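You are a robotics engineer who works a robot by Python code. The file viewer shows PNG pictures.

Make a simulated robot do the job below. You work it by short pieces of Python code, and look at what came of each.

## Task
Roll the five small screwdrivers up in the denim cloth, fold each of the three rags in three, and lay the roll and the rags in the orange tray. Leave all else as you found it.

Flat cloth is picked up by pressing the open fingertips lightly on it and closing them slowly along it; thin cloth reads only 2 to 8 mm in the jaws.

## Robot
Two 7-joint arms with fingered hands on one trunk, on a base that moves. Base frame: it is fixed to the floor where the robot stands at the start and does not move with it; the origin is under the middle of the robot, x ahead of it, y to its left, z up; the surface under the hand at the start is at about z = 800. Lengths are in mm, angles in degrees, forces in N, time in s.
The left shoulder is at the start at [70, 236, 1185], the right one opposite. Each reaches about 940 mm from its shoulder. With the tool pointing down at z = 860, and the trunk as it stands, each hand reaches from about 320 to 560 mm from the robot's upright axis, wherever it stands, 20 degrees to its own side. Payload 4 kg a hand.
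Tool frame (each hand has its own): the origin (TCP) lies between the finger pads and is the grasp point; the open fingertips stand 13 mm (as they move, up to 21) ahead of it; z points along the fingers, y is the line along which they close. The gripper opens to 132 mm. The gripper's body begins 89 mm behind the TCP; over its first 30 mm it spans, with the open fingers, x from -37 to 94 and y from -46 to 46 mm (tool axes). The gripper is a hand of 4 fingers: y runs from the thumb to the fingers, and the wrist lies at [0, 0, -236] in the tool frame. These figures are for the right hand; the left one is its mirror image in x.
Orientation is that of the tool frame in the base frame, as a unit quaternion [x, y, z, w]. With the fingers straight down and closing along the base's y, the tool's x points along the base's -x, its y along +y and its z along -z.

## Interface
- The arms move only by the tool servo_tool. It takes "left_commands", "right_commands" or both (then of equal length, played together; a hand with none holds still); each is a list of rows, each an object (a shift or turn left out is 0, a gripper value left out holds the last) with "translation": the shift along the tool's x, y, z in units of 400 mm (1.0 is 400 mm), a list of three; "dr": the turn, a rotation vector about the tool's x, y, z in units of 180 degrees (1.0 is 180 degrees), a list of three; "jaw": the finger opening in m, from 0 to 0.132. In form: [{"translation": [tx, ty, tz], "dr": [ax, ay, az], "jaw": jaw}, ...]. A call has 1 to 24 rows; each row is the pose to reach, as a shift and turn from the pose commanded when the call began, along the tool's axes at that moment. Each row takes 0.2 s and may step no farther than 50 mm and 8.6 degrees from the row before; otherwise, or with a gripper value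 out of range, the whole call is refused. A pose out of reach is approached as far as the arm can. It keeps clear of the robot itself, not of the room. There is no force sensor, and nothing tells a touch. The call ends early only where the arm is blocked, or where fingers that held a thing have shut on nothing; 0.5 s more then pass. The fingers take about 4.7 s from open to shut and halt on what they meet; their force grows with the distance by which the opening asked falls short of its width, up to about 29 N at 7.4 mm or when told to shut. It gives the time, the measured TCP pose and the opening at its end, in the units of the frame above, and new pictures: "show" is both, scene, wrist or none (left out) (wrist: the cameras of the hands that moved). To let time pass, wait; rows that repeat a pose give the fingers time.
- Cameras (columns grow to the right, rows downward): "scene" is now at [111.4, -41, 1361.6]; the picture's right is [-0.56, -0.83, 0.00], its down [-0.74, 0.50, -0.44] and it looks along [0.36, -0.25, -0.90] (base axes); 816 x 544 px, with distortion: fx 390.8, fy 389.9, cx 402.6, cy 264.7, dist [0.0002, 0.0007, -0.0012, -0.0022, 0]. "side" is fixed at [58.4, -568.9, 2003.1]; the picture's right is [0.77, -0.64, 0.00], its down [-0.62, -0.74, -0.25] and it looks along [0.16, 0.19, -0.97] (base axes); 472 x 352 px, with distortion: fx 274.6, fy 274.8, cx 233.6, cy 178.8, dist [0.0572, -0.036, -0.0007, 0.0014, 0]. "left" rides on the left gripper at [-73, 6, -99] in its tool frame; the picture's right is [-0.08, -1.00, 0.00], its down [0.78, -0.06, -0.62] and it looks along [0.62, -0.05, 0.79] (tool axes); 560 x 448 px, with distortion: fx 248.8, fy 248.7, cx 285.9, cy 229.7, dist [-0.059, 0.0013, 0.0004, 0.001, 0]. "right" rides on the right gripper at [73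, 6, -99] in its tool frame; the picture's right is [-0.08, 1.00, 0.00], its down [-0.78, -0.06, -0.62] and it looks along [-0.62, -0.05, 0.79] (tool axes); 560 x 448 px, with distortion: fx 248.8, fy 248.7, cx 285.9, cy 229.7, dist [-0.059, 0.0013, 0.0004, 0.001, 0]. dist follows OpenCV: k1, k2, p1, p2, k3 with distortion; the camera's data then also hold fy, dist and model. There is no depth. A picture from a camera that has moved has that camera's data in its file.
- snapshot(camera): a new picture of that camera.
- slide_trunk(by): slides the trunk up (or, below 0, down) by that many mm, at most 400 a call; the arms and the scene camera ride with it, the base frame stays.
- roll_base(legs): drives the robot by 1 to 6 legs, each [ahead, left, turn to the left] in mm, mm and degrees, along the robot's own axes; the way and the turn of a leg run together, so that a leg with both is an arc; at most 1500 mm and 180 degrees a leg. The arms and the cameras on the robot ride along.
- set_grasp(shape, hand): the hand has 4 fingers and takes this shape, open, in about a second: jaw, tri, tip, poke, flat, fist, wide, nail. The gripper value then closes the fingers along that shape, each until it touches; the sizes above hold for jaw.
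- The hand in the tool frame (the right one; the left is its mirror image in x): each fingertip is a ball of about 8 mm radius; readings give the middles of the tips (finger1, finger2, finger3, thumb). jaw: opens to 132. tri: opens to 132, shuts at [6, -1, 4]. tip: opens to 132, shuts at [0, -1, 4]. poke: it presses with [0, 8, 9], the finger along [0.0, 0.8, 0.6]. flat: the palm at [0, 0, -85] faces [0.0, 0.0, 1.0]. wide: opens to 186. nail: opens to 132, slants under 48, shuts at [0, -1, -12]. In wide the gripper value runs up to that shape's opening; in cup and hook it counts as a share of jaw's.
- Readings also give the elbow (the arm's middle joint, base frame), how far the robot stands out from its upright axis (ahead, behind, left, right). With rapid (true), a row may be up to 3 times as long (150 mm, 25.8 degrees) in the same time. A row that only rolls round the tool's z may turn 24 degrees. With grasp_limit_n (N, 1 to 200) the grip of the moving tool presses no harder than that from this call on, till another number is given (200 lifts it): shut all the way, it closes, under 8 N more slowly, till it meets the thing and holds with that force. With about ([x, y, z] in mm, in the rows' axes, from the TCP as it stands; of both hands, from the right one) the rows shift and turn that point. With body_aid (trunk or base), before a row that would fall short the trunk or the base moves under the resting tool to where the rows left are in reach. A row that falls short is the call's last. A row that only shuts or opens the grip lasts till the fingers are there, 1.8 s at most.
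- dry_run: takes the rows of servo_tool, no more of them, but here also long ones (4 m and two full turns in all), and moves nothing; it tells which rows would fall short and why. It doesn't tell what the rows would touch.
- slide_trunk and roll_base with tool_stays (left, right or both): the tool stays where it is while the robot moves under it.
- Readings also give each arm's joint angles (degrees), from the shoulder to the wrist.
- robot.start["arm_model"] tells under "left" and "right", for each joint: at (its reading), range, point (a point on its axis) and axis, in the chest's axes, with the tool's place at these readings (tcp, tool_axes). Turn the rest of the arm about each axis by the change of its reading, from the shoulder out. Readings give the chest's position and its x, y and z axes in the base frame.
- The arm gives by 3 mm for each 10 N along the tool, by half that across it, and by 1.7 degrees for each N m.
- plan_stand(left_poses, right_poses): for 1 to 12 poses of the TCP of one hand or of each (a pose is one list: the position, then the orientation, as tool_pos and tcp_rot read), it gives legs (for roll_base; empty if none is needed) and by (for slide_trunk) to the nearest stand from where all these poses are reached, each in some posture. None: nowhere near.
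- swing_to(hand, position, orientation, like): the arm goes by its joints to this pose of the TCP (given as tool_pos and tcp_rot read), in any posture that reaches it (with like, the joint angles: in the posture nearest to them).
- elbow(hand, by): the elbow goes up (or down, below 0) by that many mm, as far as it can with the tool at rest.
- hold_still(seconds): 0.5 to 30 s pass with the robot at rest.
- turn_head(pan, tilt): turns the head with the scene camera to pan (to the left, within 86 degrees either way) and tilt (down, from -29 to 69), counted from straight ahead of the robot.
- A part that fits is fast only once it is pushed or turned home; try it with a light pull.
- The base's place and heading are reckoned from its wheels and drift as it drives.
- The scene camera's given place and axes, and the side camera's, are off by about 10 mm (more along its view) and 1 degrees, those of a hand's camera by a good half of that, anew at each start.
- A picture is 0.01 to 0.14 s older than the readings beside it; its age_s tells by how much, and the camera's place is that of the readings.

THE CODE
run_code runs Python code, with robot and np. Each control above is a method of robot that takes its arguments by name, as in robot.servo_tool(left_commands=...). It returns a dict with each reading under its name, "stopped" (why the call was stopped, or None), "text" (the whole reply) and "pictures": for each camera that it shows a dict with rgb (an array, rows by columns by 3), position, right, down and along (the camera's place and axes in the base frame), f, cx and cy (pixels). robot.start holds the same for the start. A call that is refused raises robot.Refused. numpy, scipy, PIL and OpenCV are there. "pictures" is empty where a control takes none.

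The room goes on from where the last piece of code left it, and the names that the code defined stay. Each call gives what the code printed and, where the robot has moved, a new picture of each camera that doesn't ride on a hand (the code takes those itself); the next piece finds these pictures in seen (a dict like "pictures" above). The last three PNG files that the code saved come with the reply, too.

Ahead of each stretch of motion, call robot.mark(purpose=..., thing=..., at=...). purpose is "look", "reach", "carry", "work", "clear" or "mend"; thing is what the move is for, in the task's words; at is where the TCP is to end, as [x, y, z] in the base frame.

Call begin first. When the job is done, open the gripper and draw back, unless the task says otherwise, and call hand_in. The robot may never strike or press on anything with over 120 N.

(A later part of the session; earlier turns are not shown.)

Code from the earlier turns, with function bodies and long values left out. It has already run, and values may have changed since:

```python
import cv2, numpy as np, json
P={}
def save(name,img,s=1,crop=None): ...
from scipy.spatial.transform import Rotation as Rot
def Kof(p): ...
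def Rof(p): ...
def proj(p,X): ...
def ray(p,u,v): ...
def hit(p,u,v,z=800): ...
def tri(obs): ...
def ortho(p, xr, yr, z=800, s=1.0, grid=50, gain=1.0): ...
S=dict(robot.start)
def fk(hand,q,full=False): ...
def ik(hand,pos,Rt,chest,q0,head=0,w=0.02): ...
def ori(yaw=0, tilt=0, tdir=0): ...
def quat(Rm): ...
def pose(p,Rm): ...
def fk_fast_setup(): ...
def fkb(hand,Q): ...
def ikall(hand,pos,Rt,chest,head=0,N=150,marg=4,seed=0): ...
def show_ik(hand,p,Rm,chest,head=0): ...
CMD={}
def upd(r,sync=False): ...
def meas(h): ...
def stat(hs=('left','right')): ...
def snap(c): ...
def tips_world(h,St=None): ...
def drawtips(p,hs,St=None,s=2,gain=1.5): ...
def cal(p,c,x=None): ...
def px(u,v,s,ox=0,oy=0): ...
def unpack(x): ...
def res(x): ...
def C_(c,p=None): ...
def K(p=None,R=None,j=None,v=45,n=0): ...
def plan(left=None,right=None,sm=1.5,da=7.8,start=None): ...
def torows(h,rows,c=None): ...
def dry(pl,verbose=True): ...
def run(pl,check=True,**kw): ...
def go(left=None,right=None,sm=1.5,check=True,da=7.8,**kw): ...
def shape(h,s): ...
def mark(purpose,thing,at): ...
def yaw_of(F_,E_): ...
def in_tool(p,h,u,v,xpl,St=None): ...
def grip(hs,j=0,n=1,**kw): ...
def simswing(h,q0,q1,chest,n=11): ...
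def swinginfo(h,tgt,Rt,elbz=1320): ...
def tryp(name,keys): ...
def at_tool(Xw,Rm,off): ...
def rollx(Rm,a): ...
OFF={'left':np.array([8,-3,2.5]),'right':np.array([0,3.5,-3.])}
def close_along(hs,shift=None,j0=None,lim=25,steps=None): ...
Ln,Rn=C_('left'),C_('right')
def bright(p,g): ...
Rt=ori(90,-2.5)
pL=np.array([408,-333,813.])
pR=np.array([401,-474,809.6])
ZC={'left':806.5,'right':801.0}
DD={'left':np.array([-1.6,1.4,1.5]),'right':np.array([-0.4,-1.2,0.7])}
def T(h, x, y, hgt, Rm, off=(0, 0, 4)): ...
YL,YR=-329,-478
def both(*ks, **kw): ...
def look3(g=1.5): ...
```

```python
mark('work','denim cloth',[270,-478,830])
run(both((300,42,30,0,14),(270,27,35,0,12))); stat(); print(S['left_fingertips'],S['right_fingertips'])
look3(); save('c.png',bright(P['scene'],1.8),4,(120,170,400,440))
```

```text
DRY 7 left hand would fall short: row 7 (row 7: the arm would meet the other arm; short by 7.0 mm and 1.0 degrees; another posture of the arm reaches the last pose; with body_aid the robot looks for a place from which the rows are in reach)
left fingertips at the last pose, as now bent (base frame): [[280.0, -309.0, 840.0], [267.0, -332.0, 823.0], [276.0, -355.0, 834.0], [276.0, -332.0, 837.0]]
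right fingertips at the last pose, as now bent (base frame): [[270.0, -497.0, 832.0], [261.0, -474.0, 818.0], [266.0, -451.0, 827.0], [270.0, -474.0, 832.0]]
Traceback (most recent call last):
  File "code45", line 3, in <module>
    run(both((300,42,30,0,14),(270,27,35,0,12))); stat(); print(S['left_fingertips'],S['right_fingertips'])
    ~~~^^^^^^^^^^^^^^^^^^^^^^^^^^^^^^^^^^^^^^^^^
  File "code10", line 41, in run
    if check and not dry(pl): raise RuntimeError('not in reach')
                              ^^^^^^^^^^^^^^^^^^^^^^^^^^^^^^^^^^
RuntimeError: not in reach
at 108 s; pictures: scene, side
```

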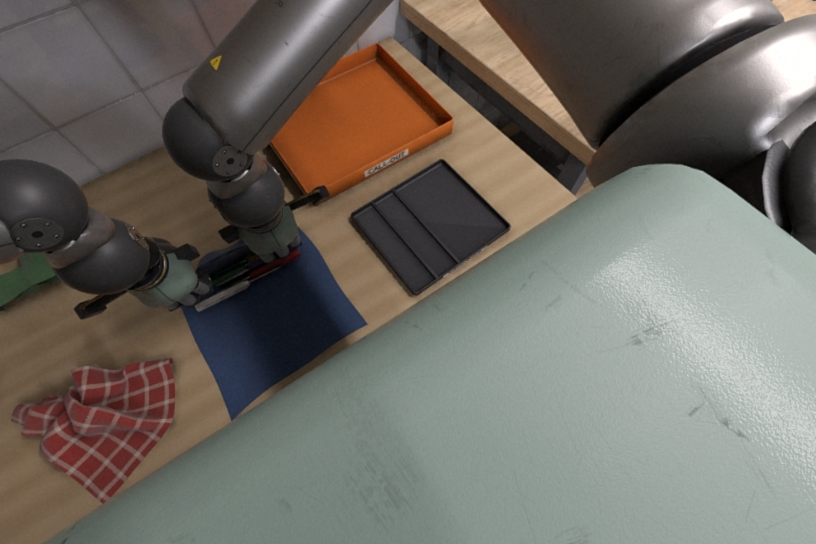

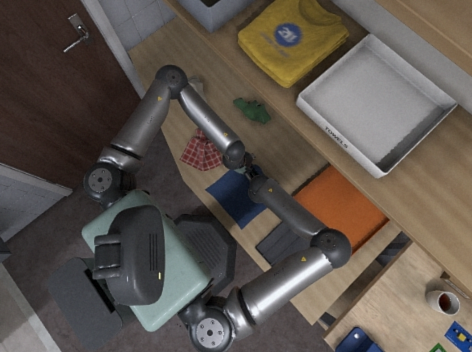

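```python
def Rh(h,tilt,splay=0,yaw=90):
    Rm=ori(yaw,tilt,yaw-90)
    a=splay if h=='left' else -splay
    return Rm@Rot.from_euler('y',a,degrees=True).as_matrix()
print(Rh('left',0,5)[:,2],Rh('right',0,5)[:,2])
SPL=3.5
def both(*ks,off=(0,0,4),**kw):
    out={}
    for h,y in(('left',YL),('right',YR)):
        out[h]=[K(T(h,k[0]+(XS if h=='left' else -XS),y,k[1],Rh(h,k[2],SPL),off),Rh(h,k[2],SPL),k[3],k[4],k[5] if len(k)>5 else 0) for k in ks]
    return plan(**out,**kw)
XS=0
assert Rh('left',0,5)[1,2]<0
run(both((300,42,28,0,14),(272,29,30,0,12))); stat(); print(S['left_fingertips'],S['right_fingertips'])
look3(); save('c.png',bright(P['scene'],1.8),4,(120,170,400,440))
```

```text
[-1.93524625e-17 -8.71557427e-02 -9.96194698e-01] [ 1.93524625e-17  8.71557427e-02 -9.96194698e-01]
left pos [ 278.5 -332.2  840.5] d [-1.1  1.   3. ] dang 0.2 open 0.0 q [  92.   28. -121.  130.  -66.  -47.    8.] elb [ 220.  -71. 1243.]
right pos [ 270.2 -473.7  833.9] d [-0.2 -0.2  1.1] dang 0.4 open 0.0 q [  96.    7. -124.  124.  -68.  -42.   25.] elb [ 249. -694. 1264.]
t 109.7 stopped None base [-167.9, -446.7, -0.2] chest [-165.6, -443.7, 1244.9]
[[-23.0, -6.4, -0.5], [-0.2, 14.4, 7.9], [23.0, 0.8, 2.6], [0.5, 0.6, 0.1]] [[23.8, -4.5, 0.0], [-0.6, 13.3, 5.0], [-23.2, 2.3, 3.3], [0.7, -1.5, -0.5]]
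at 110 s; pictures: scene, side, a.png, b.png, c.png
```

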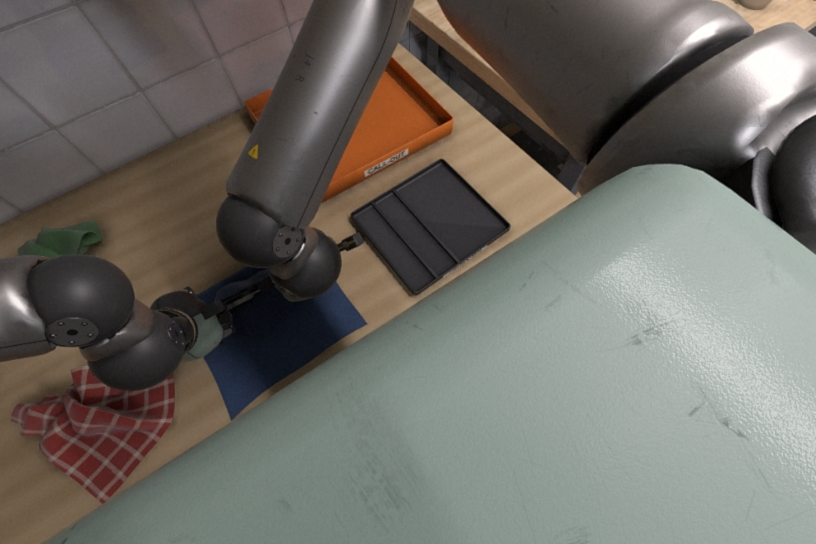

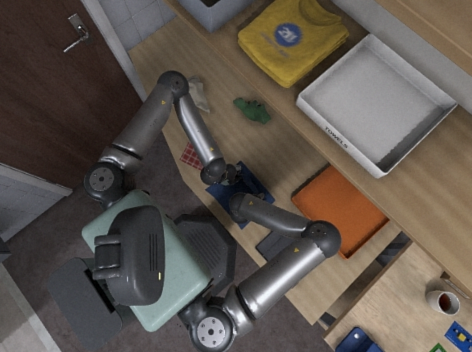

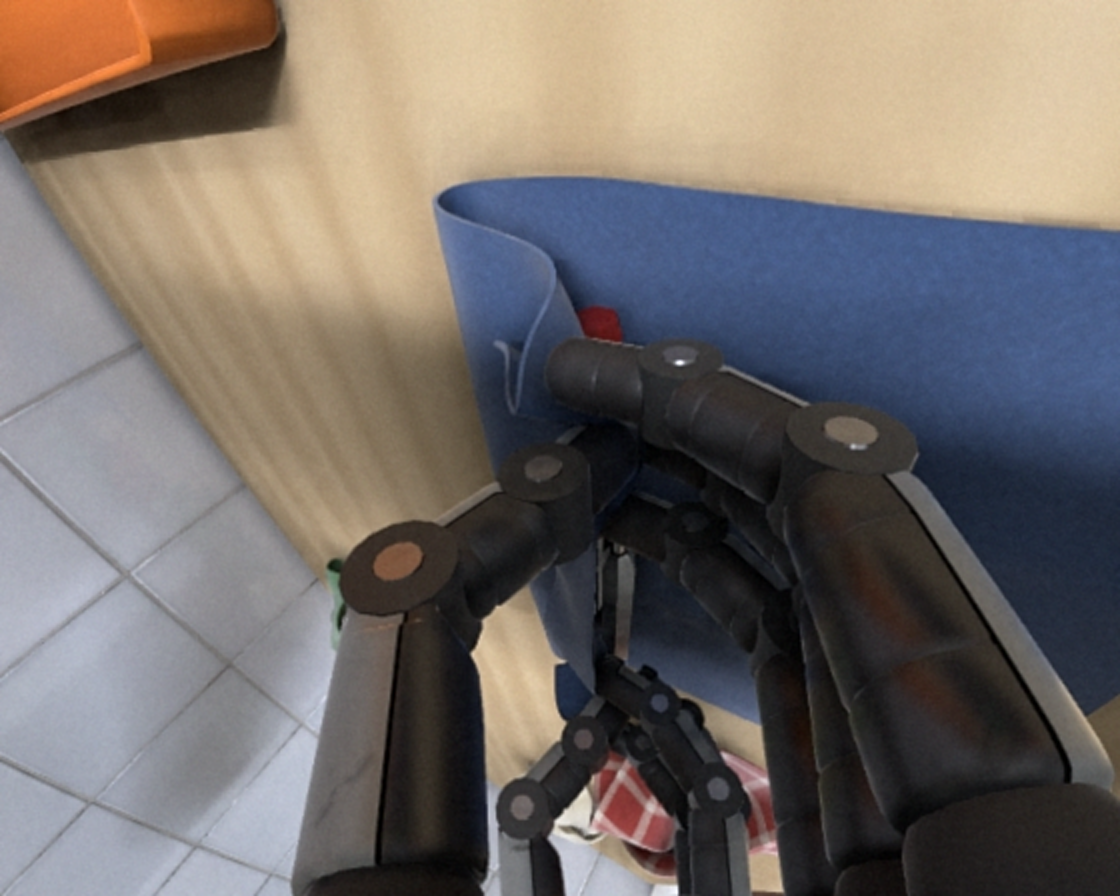

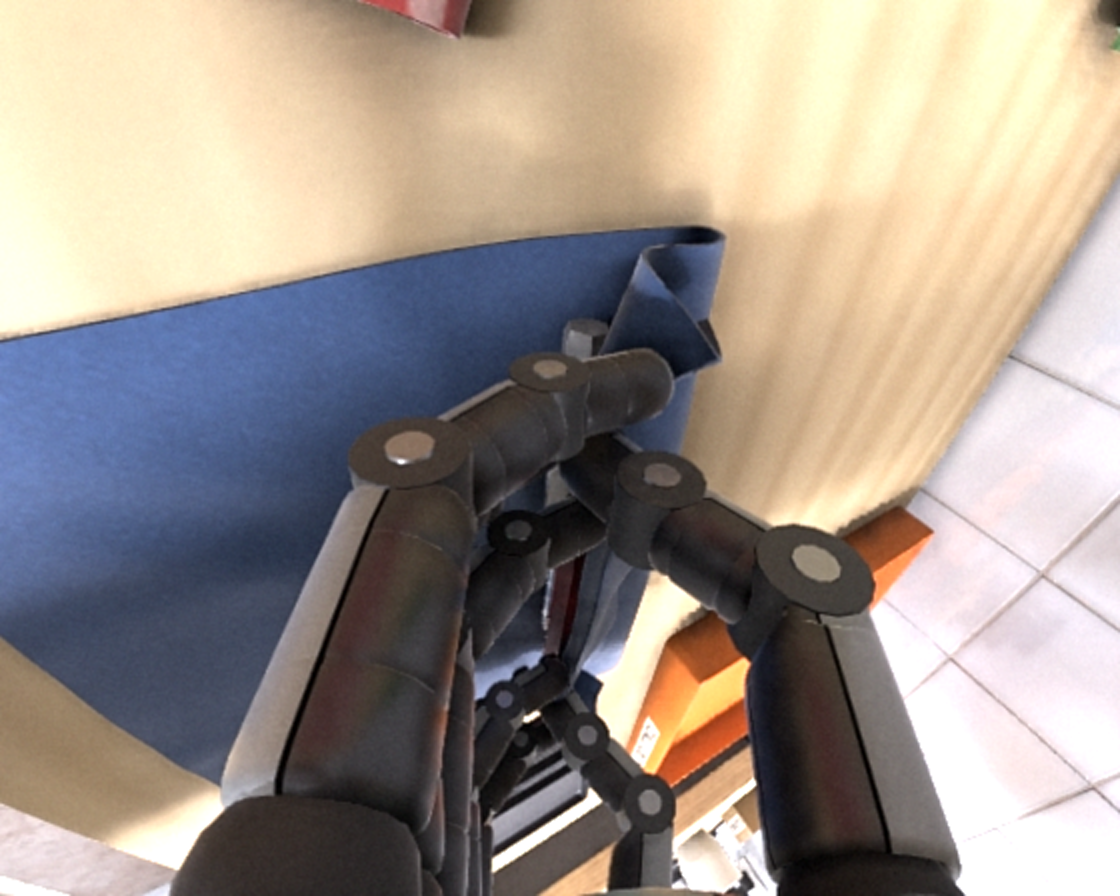

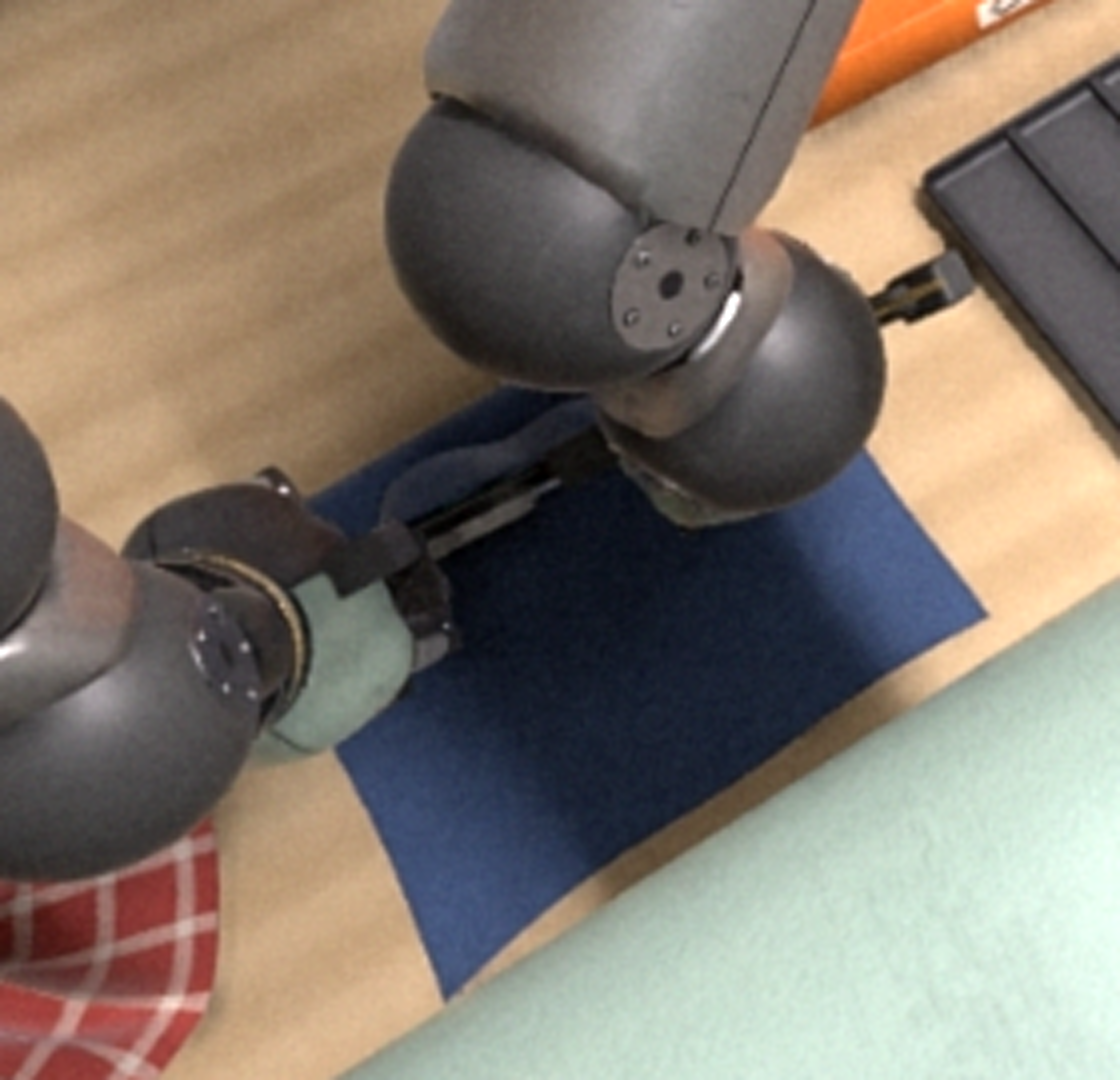

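```python
def W(h,u,v,hgt,s=2,p=None): 
    X=hit(C_(h) if p is None else p,*px(u,v,s),ZC[h]+hgt); return (X-[OFF[h][0],OFF[h][1],ZC[h]]).round(1)
print('right: red',W('right',600,318,7),'fold',W('right',435,202,8),'white shaft/handle',W('right',625,570,7),W('right',622,640,7))
print('left: white',W('left',585,330,7),'fold',W('left',724,236,8),'red',W('left',567,600,7))
for h in('left','right'): print((tips_world(h)-[OFF[h][0],OFF[h][1],ZC[h]]).round(1))
def wortho(h,xr,yr,hgt,s=4,gain=1.6,grid=20,p=None):
    q=dict(C_(h) if p is None else p); q['position']=q['position']-[OFF[h][0],OFF[h][1],ZC[h]]
    return ortho(q,xr,yr,z=hgt,s=s,gain=gain,grid=grid)
save('a.png',np.hstack([wortho('left',(200,360),(-420,-260),7),wortho('right',(200,360),(-560,-400),7)]))
```

```text
right: red [ 283.8 -500.4    7. ] fold [ 331.7 -526.8    8. ] white shaft/handle [ 278.4 -391.7    7. ] [ 280.9 -331.2    7. ]
left: white [ 282.1 -309.     7. ] fold [ 324.6 -288.1    8. ] red [ 285.1 -441.1    7. ]
[[ 276.5 -306.2   36.3]
 [ 262.  -329.5   20. ]
 [ 270.4 -352.3   32.6]
 [ 270.  -329.7   33.6]]
[[ 274.9 -500.9   33.8]
 [ 261.2 -476.3   22. ]
 [ 269.1 -453.8   30.3]
 [ 271.3 -477.9   34. ]]
at 110 s; pictures: a.png
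```

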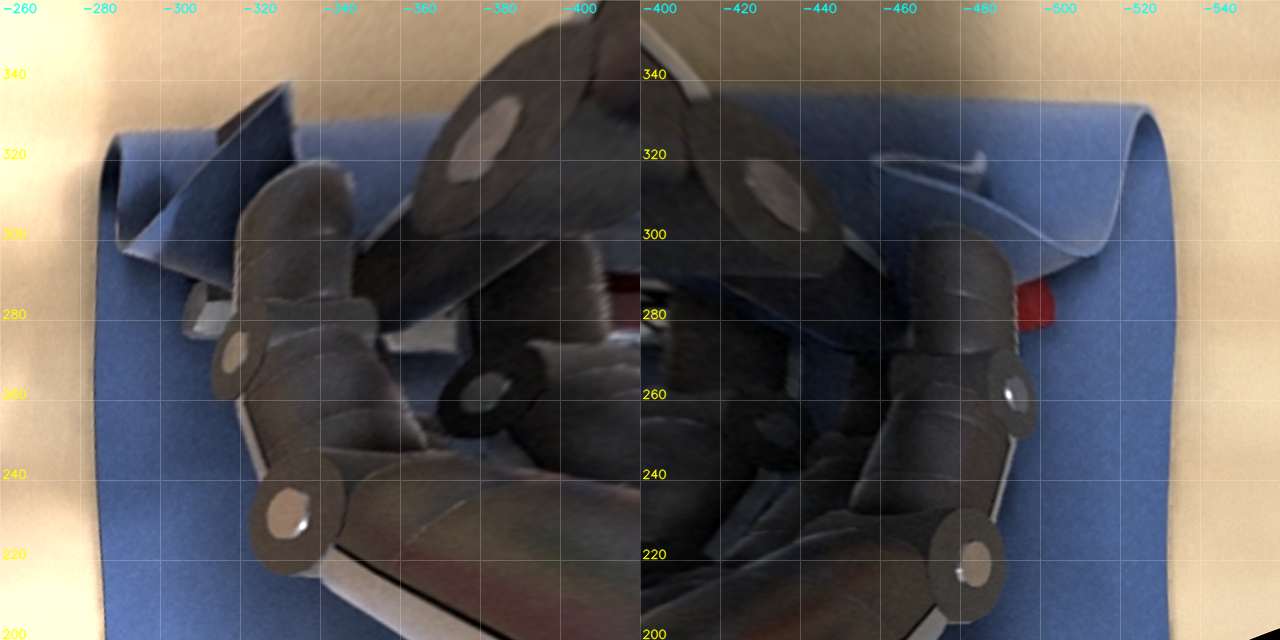

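```python
mark('work','denim cloth',[300,-478,865])
run(both((262,32,22,16,12,3),(248,29,10,32,12,3),(226,23,2,44,12,2),(228,48,0,56,18,2),(295,62,-8,72,25))); stat()
look3(); save('c.png',bright(P['scene'],1.8),4,(120,170,400,440))
```

```text
left pos [ 303.7 -331.9  873.3] d [-1.5  1.3  2.3] dang 0.3 open 71.4 q [  98.   28. -112.  102.  -70.   11.  -16.] elb [ 219.  -72. 1277.]
right pos [ 296.  -474.7  866.5] d [ 0.  -1.2  0.2] dang 0.3 open 72.2 q [  99.   15. -114.   98.  -64.   14.   -7.] elb [ 241. -744. 1286.]
t 113.8 stopped None base [-167.9, -446.7, -0.2] chest [-164.9, -443.8, 1245.3]
at 114 s; pictures: scene, side, a.png, b.png, c.png
```

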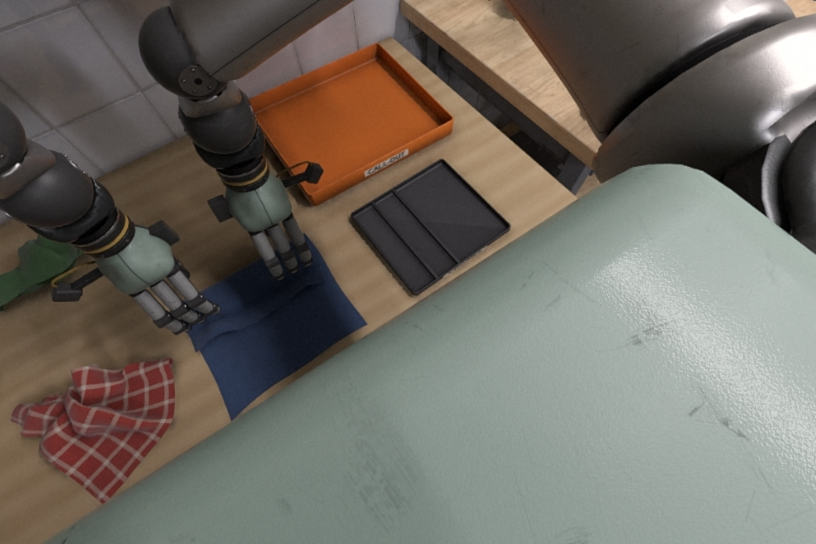

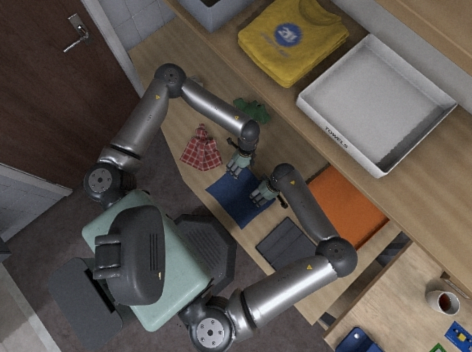

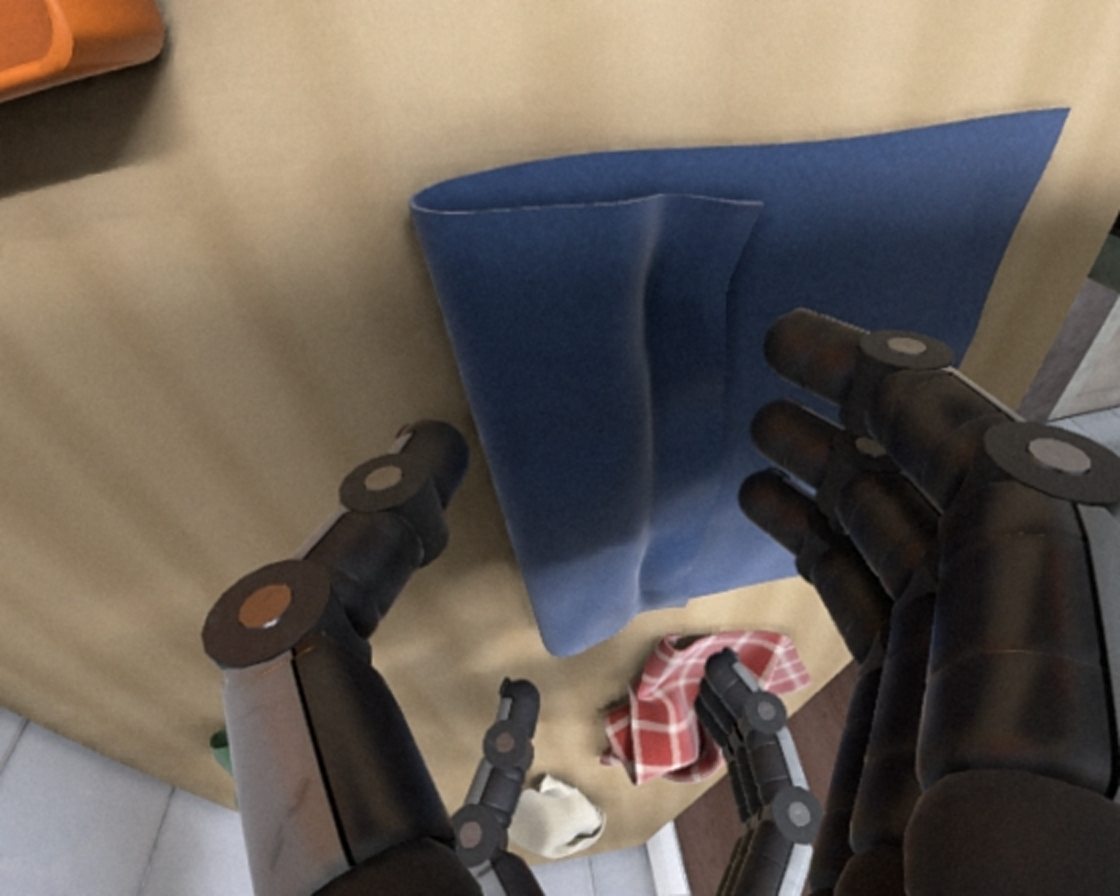

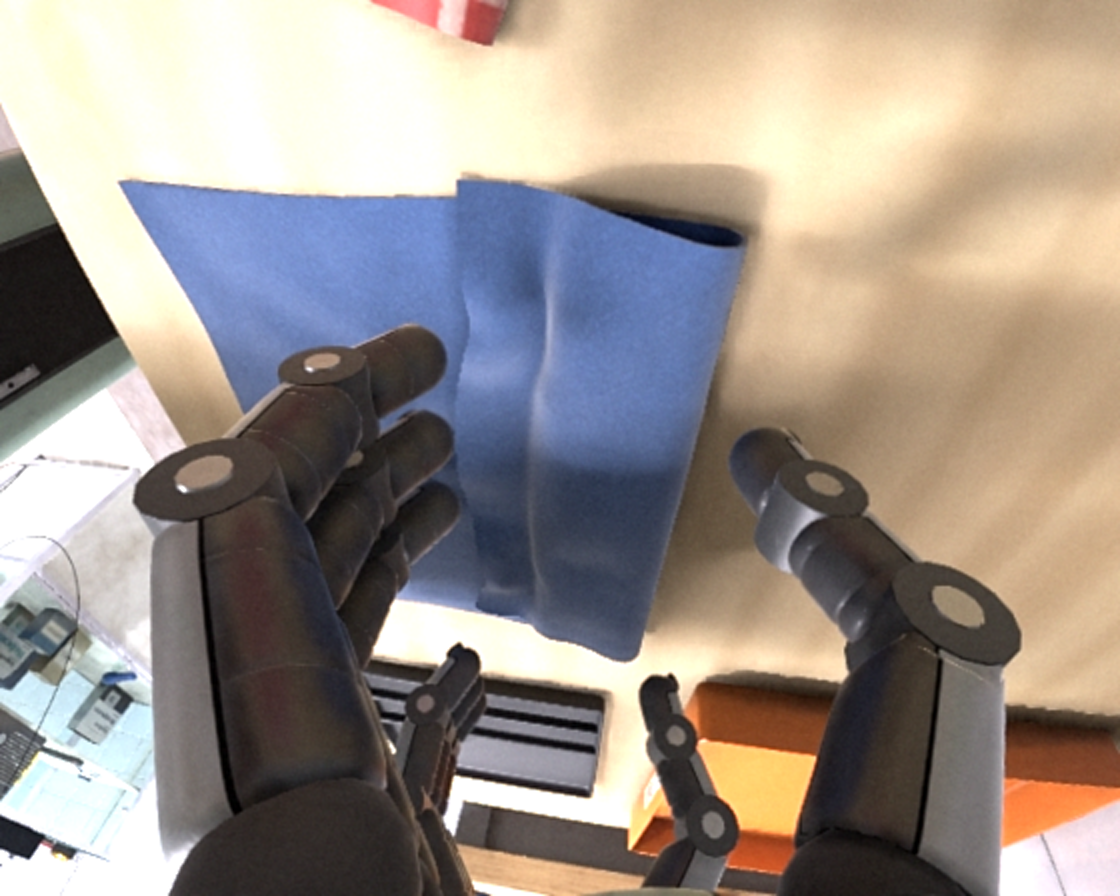

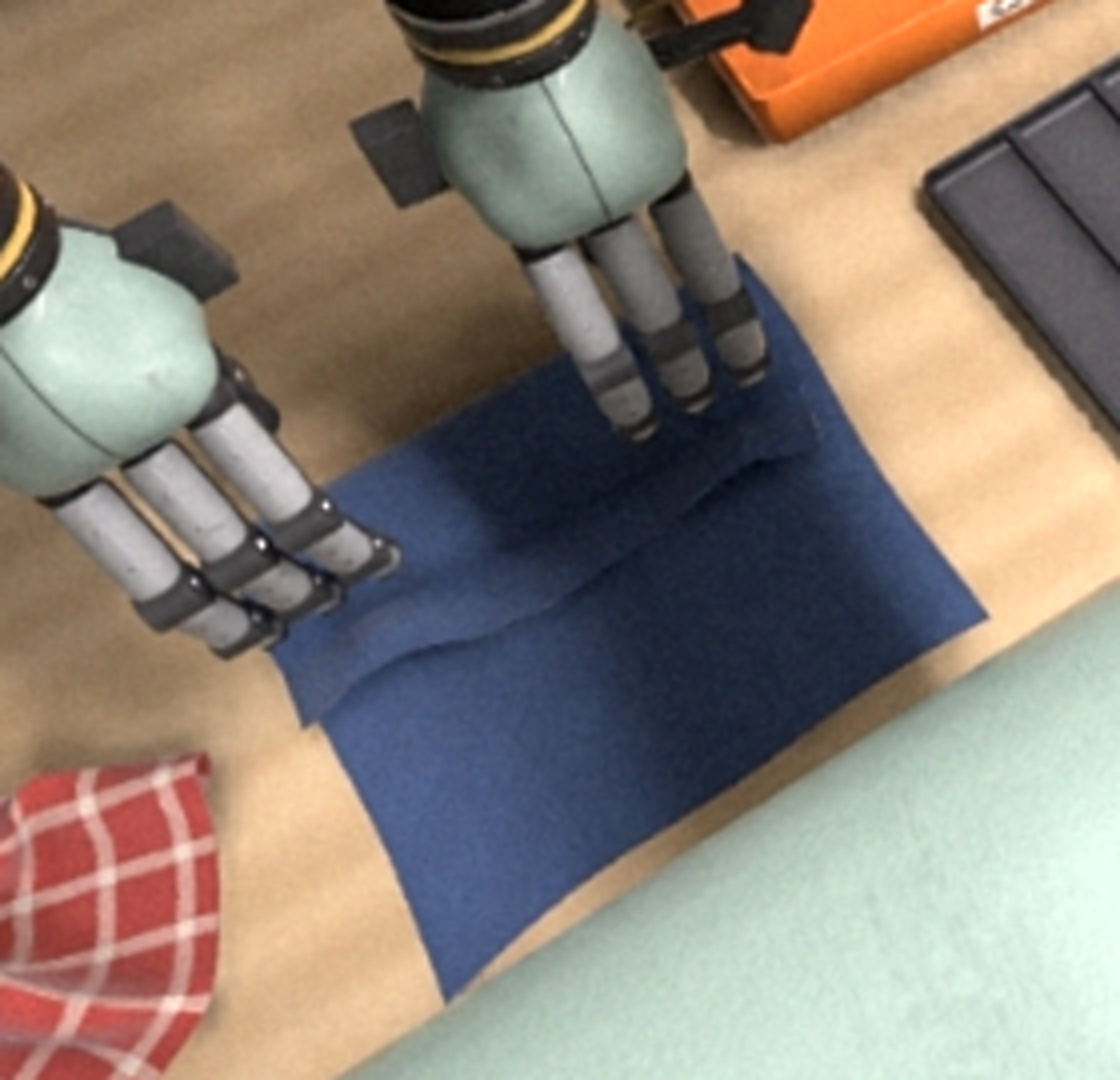

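```python
print('right: fold',W('right',412,203,8),W('right',490,455,8),'crease',W('right',660,195,6),W('right',648,400,6),'edge',W('right',763,203,2),W('right',726,350,3),'tail corner',W('right',1070,108,0))
print('left: fold',W('left',745,240,8),W('left',692,450,8),'crease',W('left',555,205,6),W('left',537,420,6),'edge',W('left',457,181,2),W('left',460,380,3),'tail corner',W('left',119,181,0))
save('a.png',np.hstack([wortho('left',(110,380),(-405,-260),7,gain=1.4),wortho('right',(110,380),(-560,-405),7,gain=2)]))
```

```text
right: fold [ 335.9 -528.     8. ] [ 332.3 -436.3    8. ] crease [ 267.2 -521.1    6. ] [ 269.7 -449.5    6. ] edge [ 233.5 -514.5    2. ] [ 239.9 -464.6    3. ] tail corner [ 131.7 -535.4    0. ]
left: fold [ 329.8 -289.7    8. ] [ 331.3 -369.     8. ] crease [ 274.1 -286.4    6. ] [ 269.7 -366.1    6. ] edge [ 243.4 -283.1    2. ] [ 238.5 -353.9    3. ] tail corner [ 117.9 -289.4    0. ]
at 114 s; pictures: a.png
```

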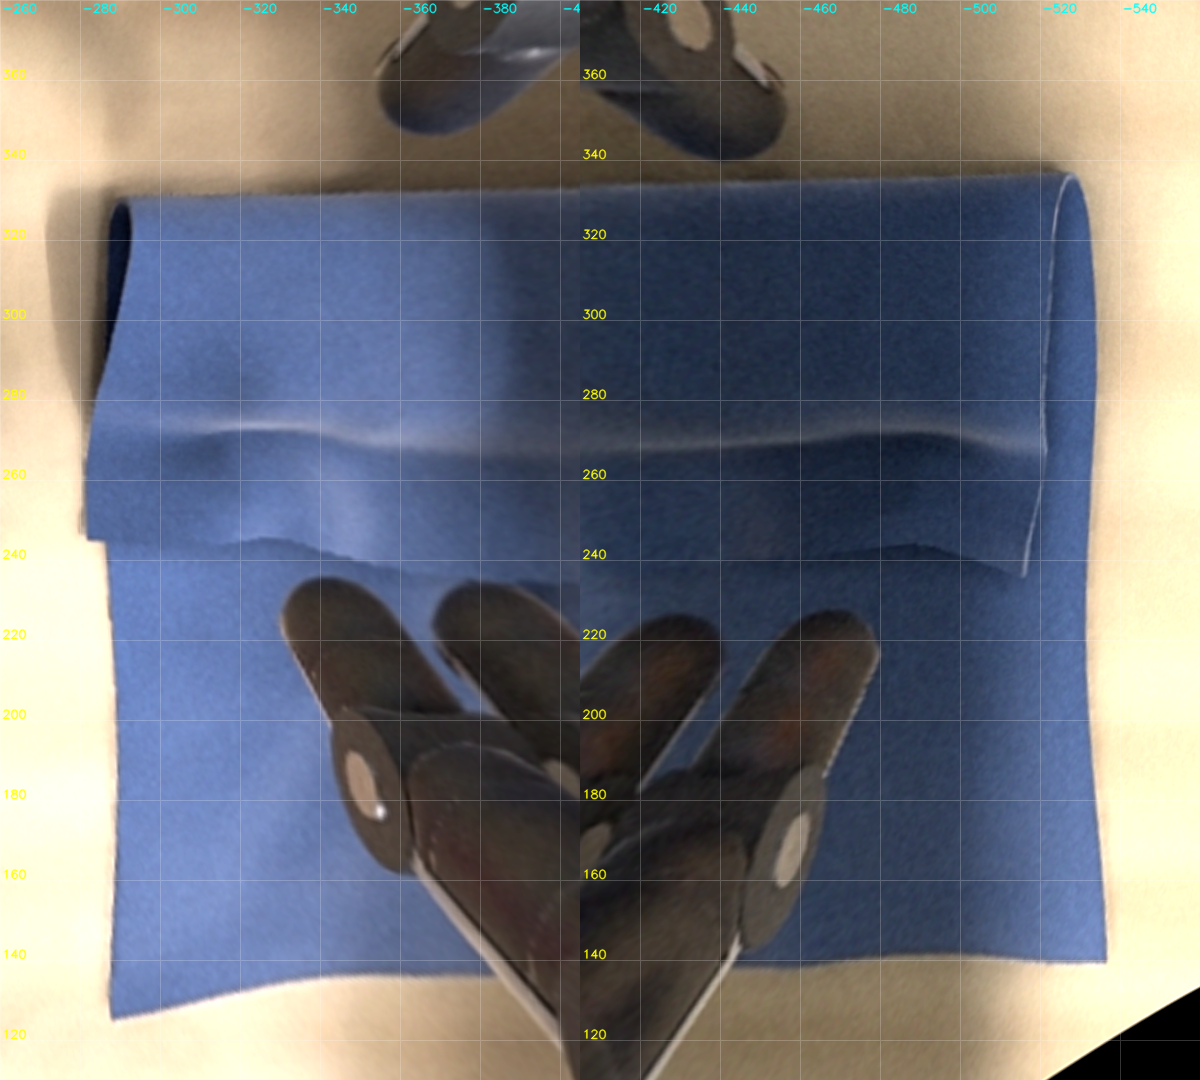

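```python
FO=(0,44,5)   # finger row at this opening
print(S['left_fingertips'],S['right_fingertips'])
SPL=0
YL,YR=-335,-472
mark('work','denim cloth',[360,-472,828])
run(both((280,36,4,72,22),(281,21,4,72,9),(318,21,4,72,9),off=FO)); stat()
look3(); 
save('c.png',np.hstack([wortho('left',(200,400),(-405,-260),7,gain=1.4),wortho('right',(200,400),(-560,-405),7,gain=2)]))
```

```text
[[-22.8, 44.1, 5.1], [0.2, 44.1, 6.5], [23.1, 44.1, 5.1], [0.5, -44.9, 4.4]] [[23.1, 44.3, 5.0], [-0.5, 43.7, 4.9], [-23.6, 44.0, 6.1], [-0.3, -45.1, 3.4]]
left pos [ 369.  -337.9  835.6] d [-2.1  1.5  1.5] dang 0.4 open 71.8 q [  95.   22. -116.   95.  -65.   -0.  -18.] elb [ 232. -106. 1265.]
right pos [ 361.3 -468.3  829.7] d [-0.6 -1.   0.3] dang 0.3 open 72.2 q [  97.    9. -119.   90.  -61.    3.   -9.] elb [ 247. -706. 1273.]
t 116.2 stopped None base [-167.9, -446.7, -0.2] chest [-164.9, -444.1, 1246.9]
at 116 s; pictures: scene, side, a.png, b.png, c.png
```

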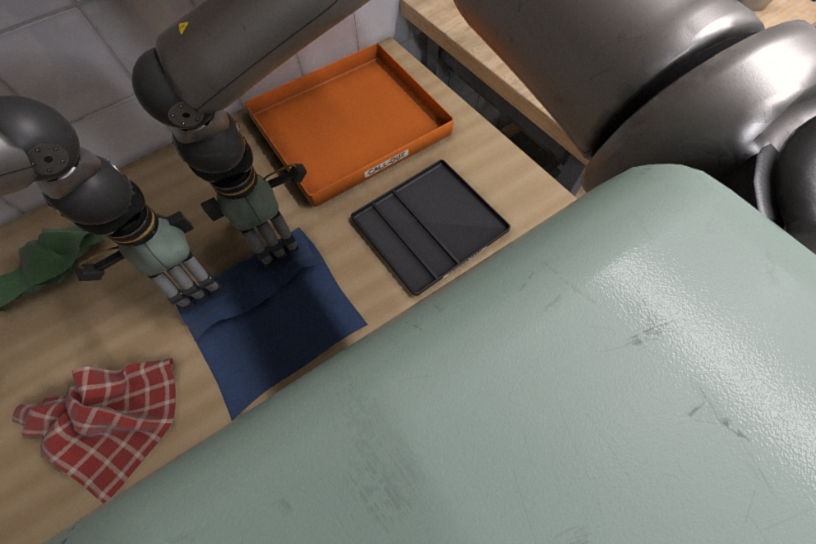

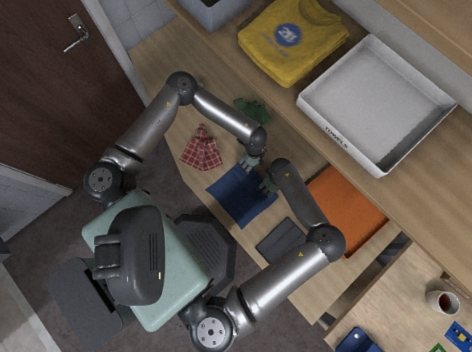

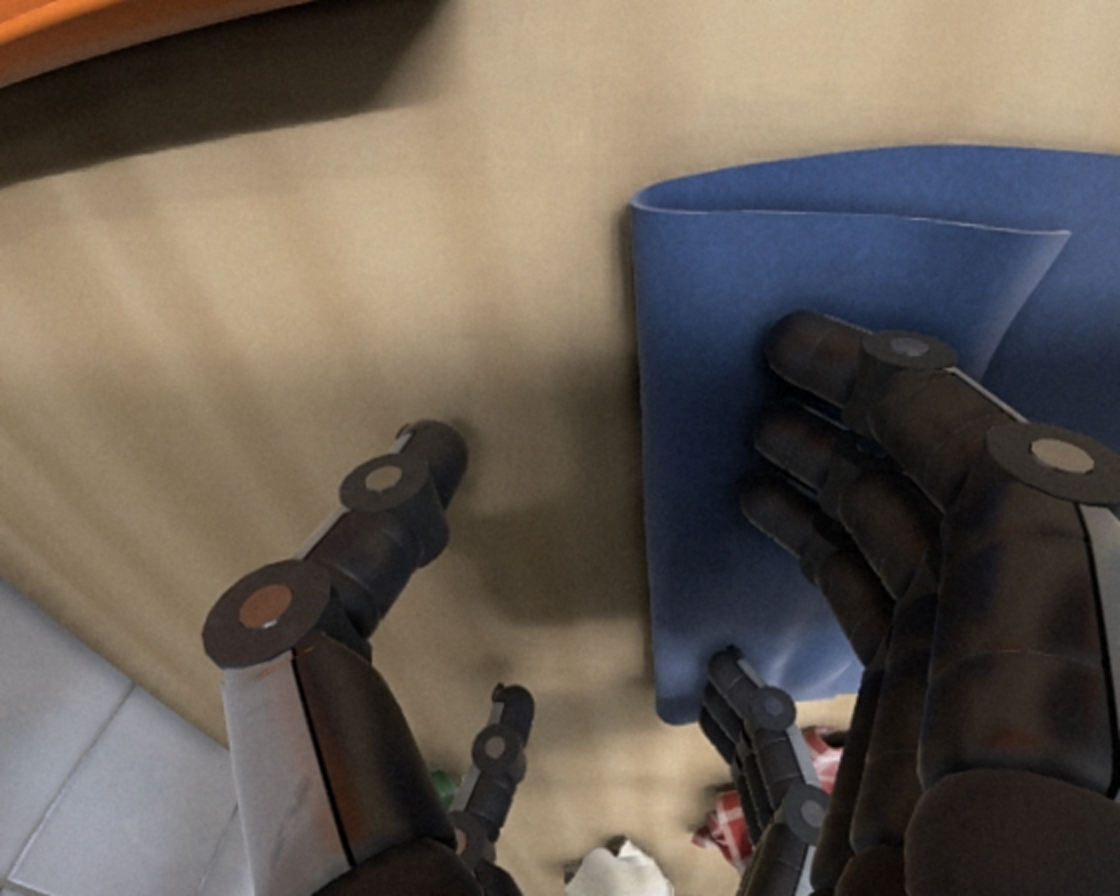

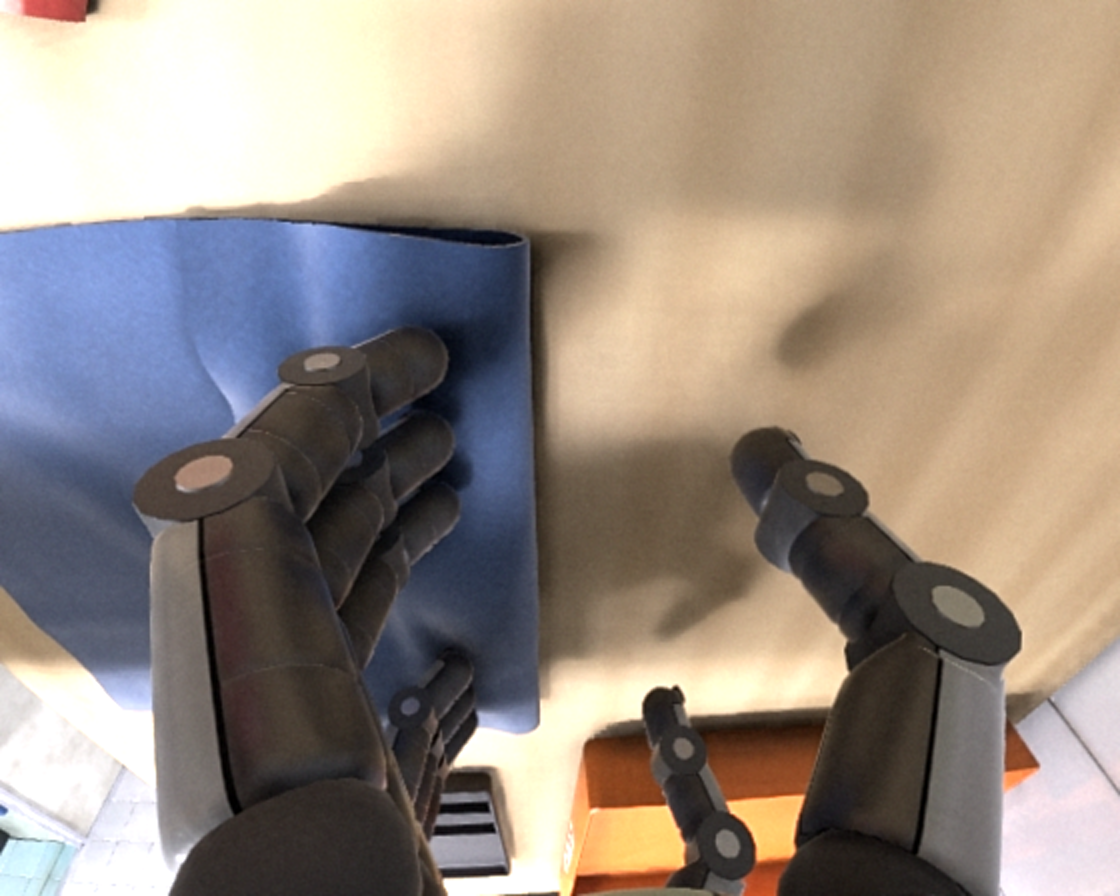

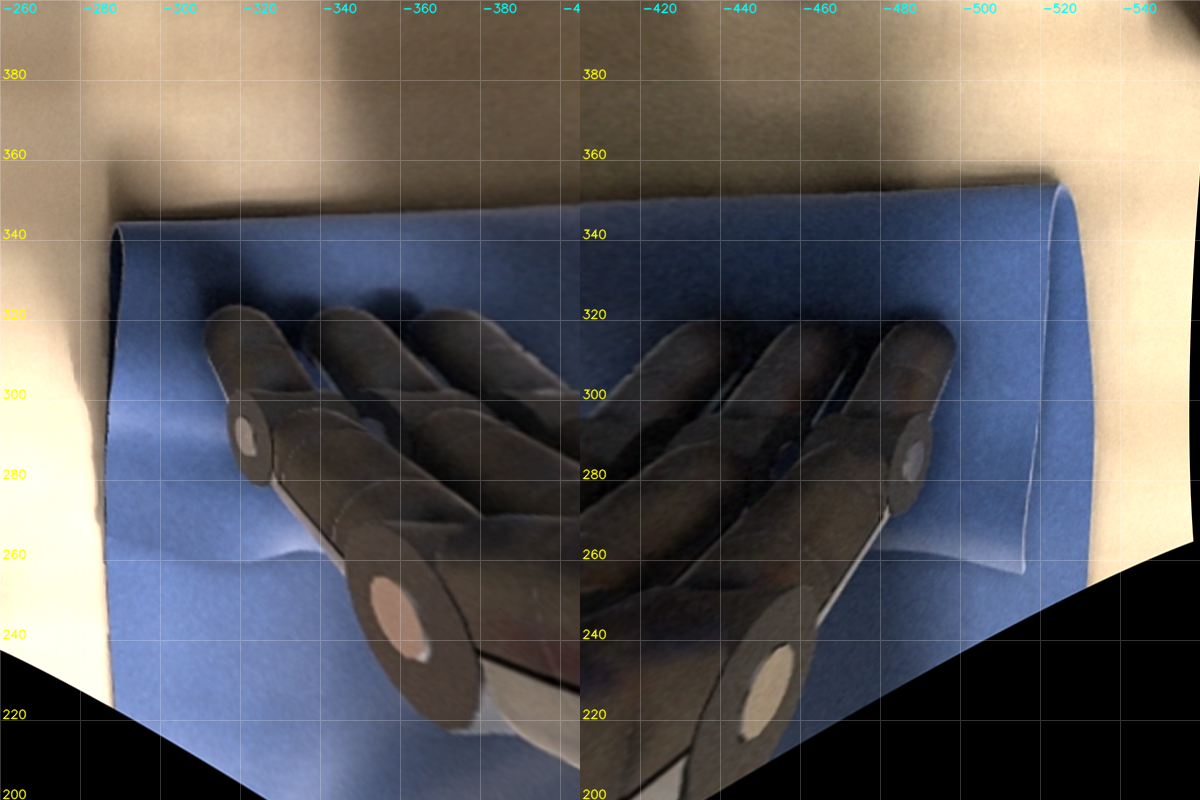

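```python
run(both((323,18.5,4,72,6),(368,18.5,4,72,9),off=FO)); stat()
look3(); 
save('c.png',np.hstack([wortho('left',(240,440),(-405,-260),7,gain=1.4),wortho('right',(240,440),(-560,-405),7,gain=2)]))
save('b.png',ortho(C_('scene'),(100,440),(-560,-260),z=811,s=3,gain=2.2,grid=20))
```

```text
left pos [ 419.1 -338.2  833.9] d [-2.   1.2  2.3] dang 0.4 open 71.8 q [  94.   18. -116.   82.  -64.    4.  -25.] elb [ 239. -129. 1260.]
right pos [ 410.9 -467.5  830.8] d [-1.  -0.2  3.9] dang 0.7 open 73.3 q [  96.    5. -120.   77.  -61.    9.  -17.] elb [ 249. -685. 1267.]
t 118.3 stopped None base [-167.9, -446.7, -0.2] chest [-165.2, -443.7, 1247.0]
at 119 s; pictures: scene, side, a.png, c.png, b.png
```

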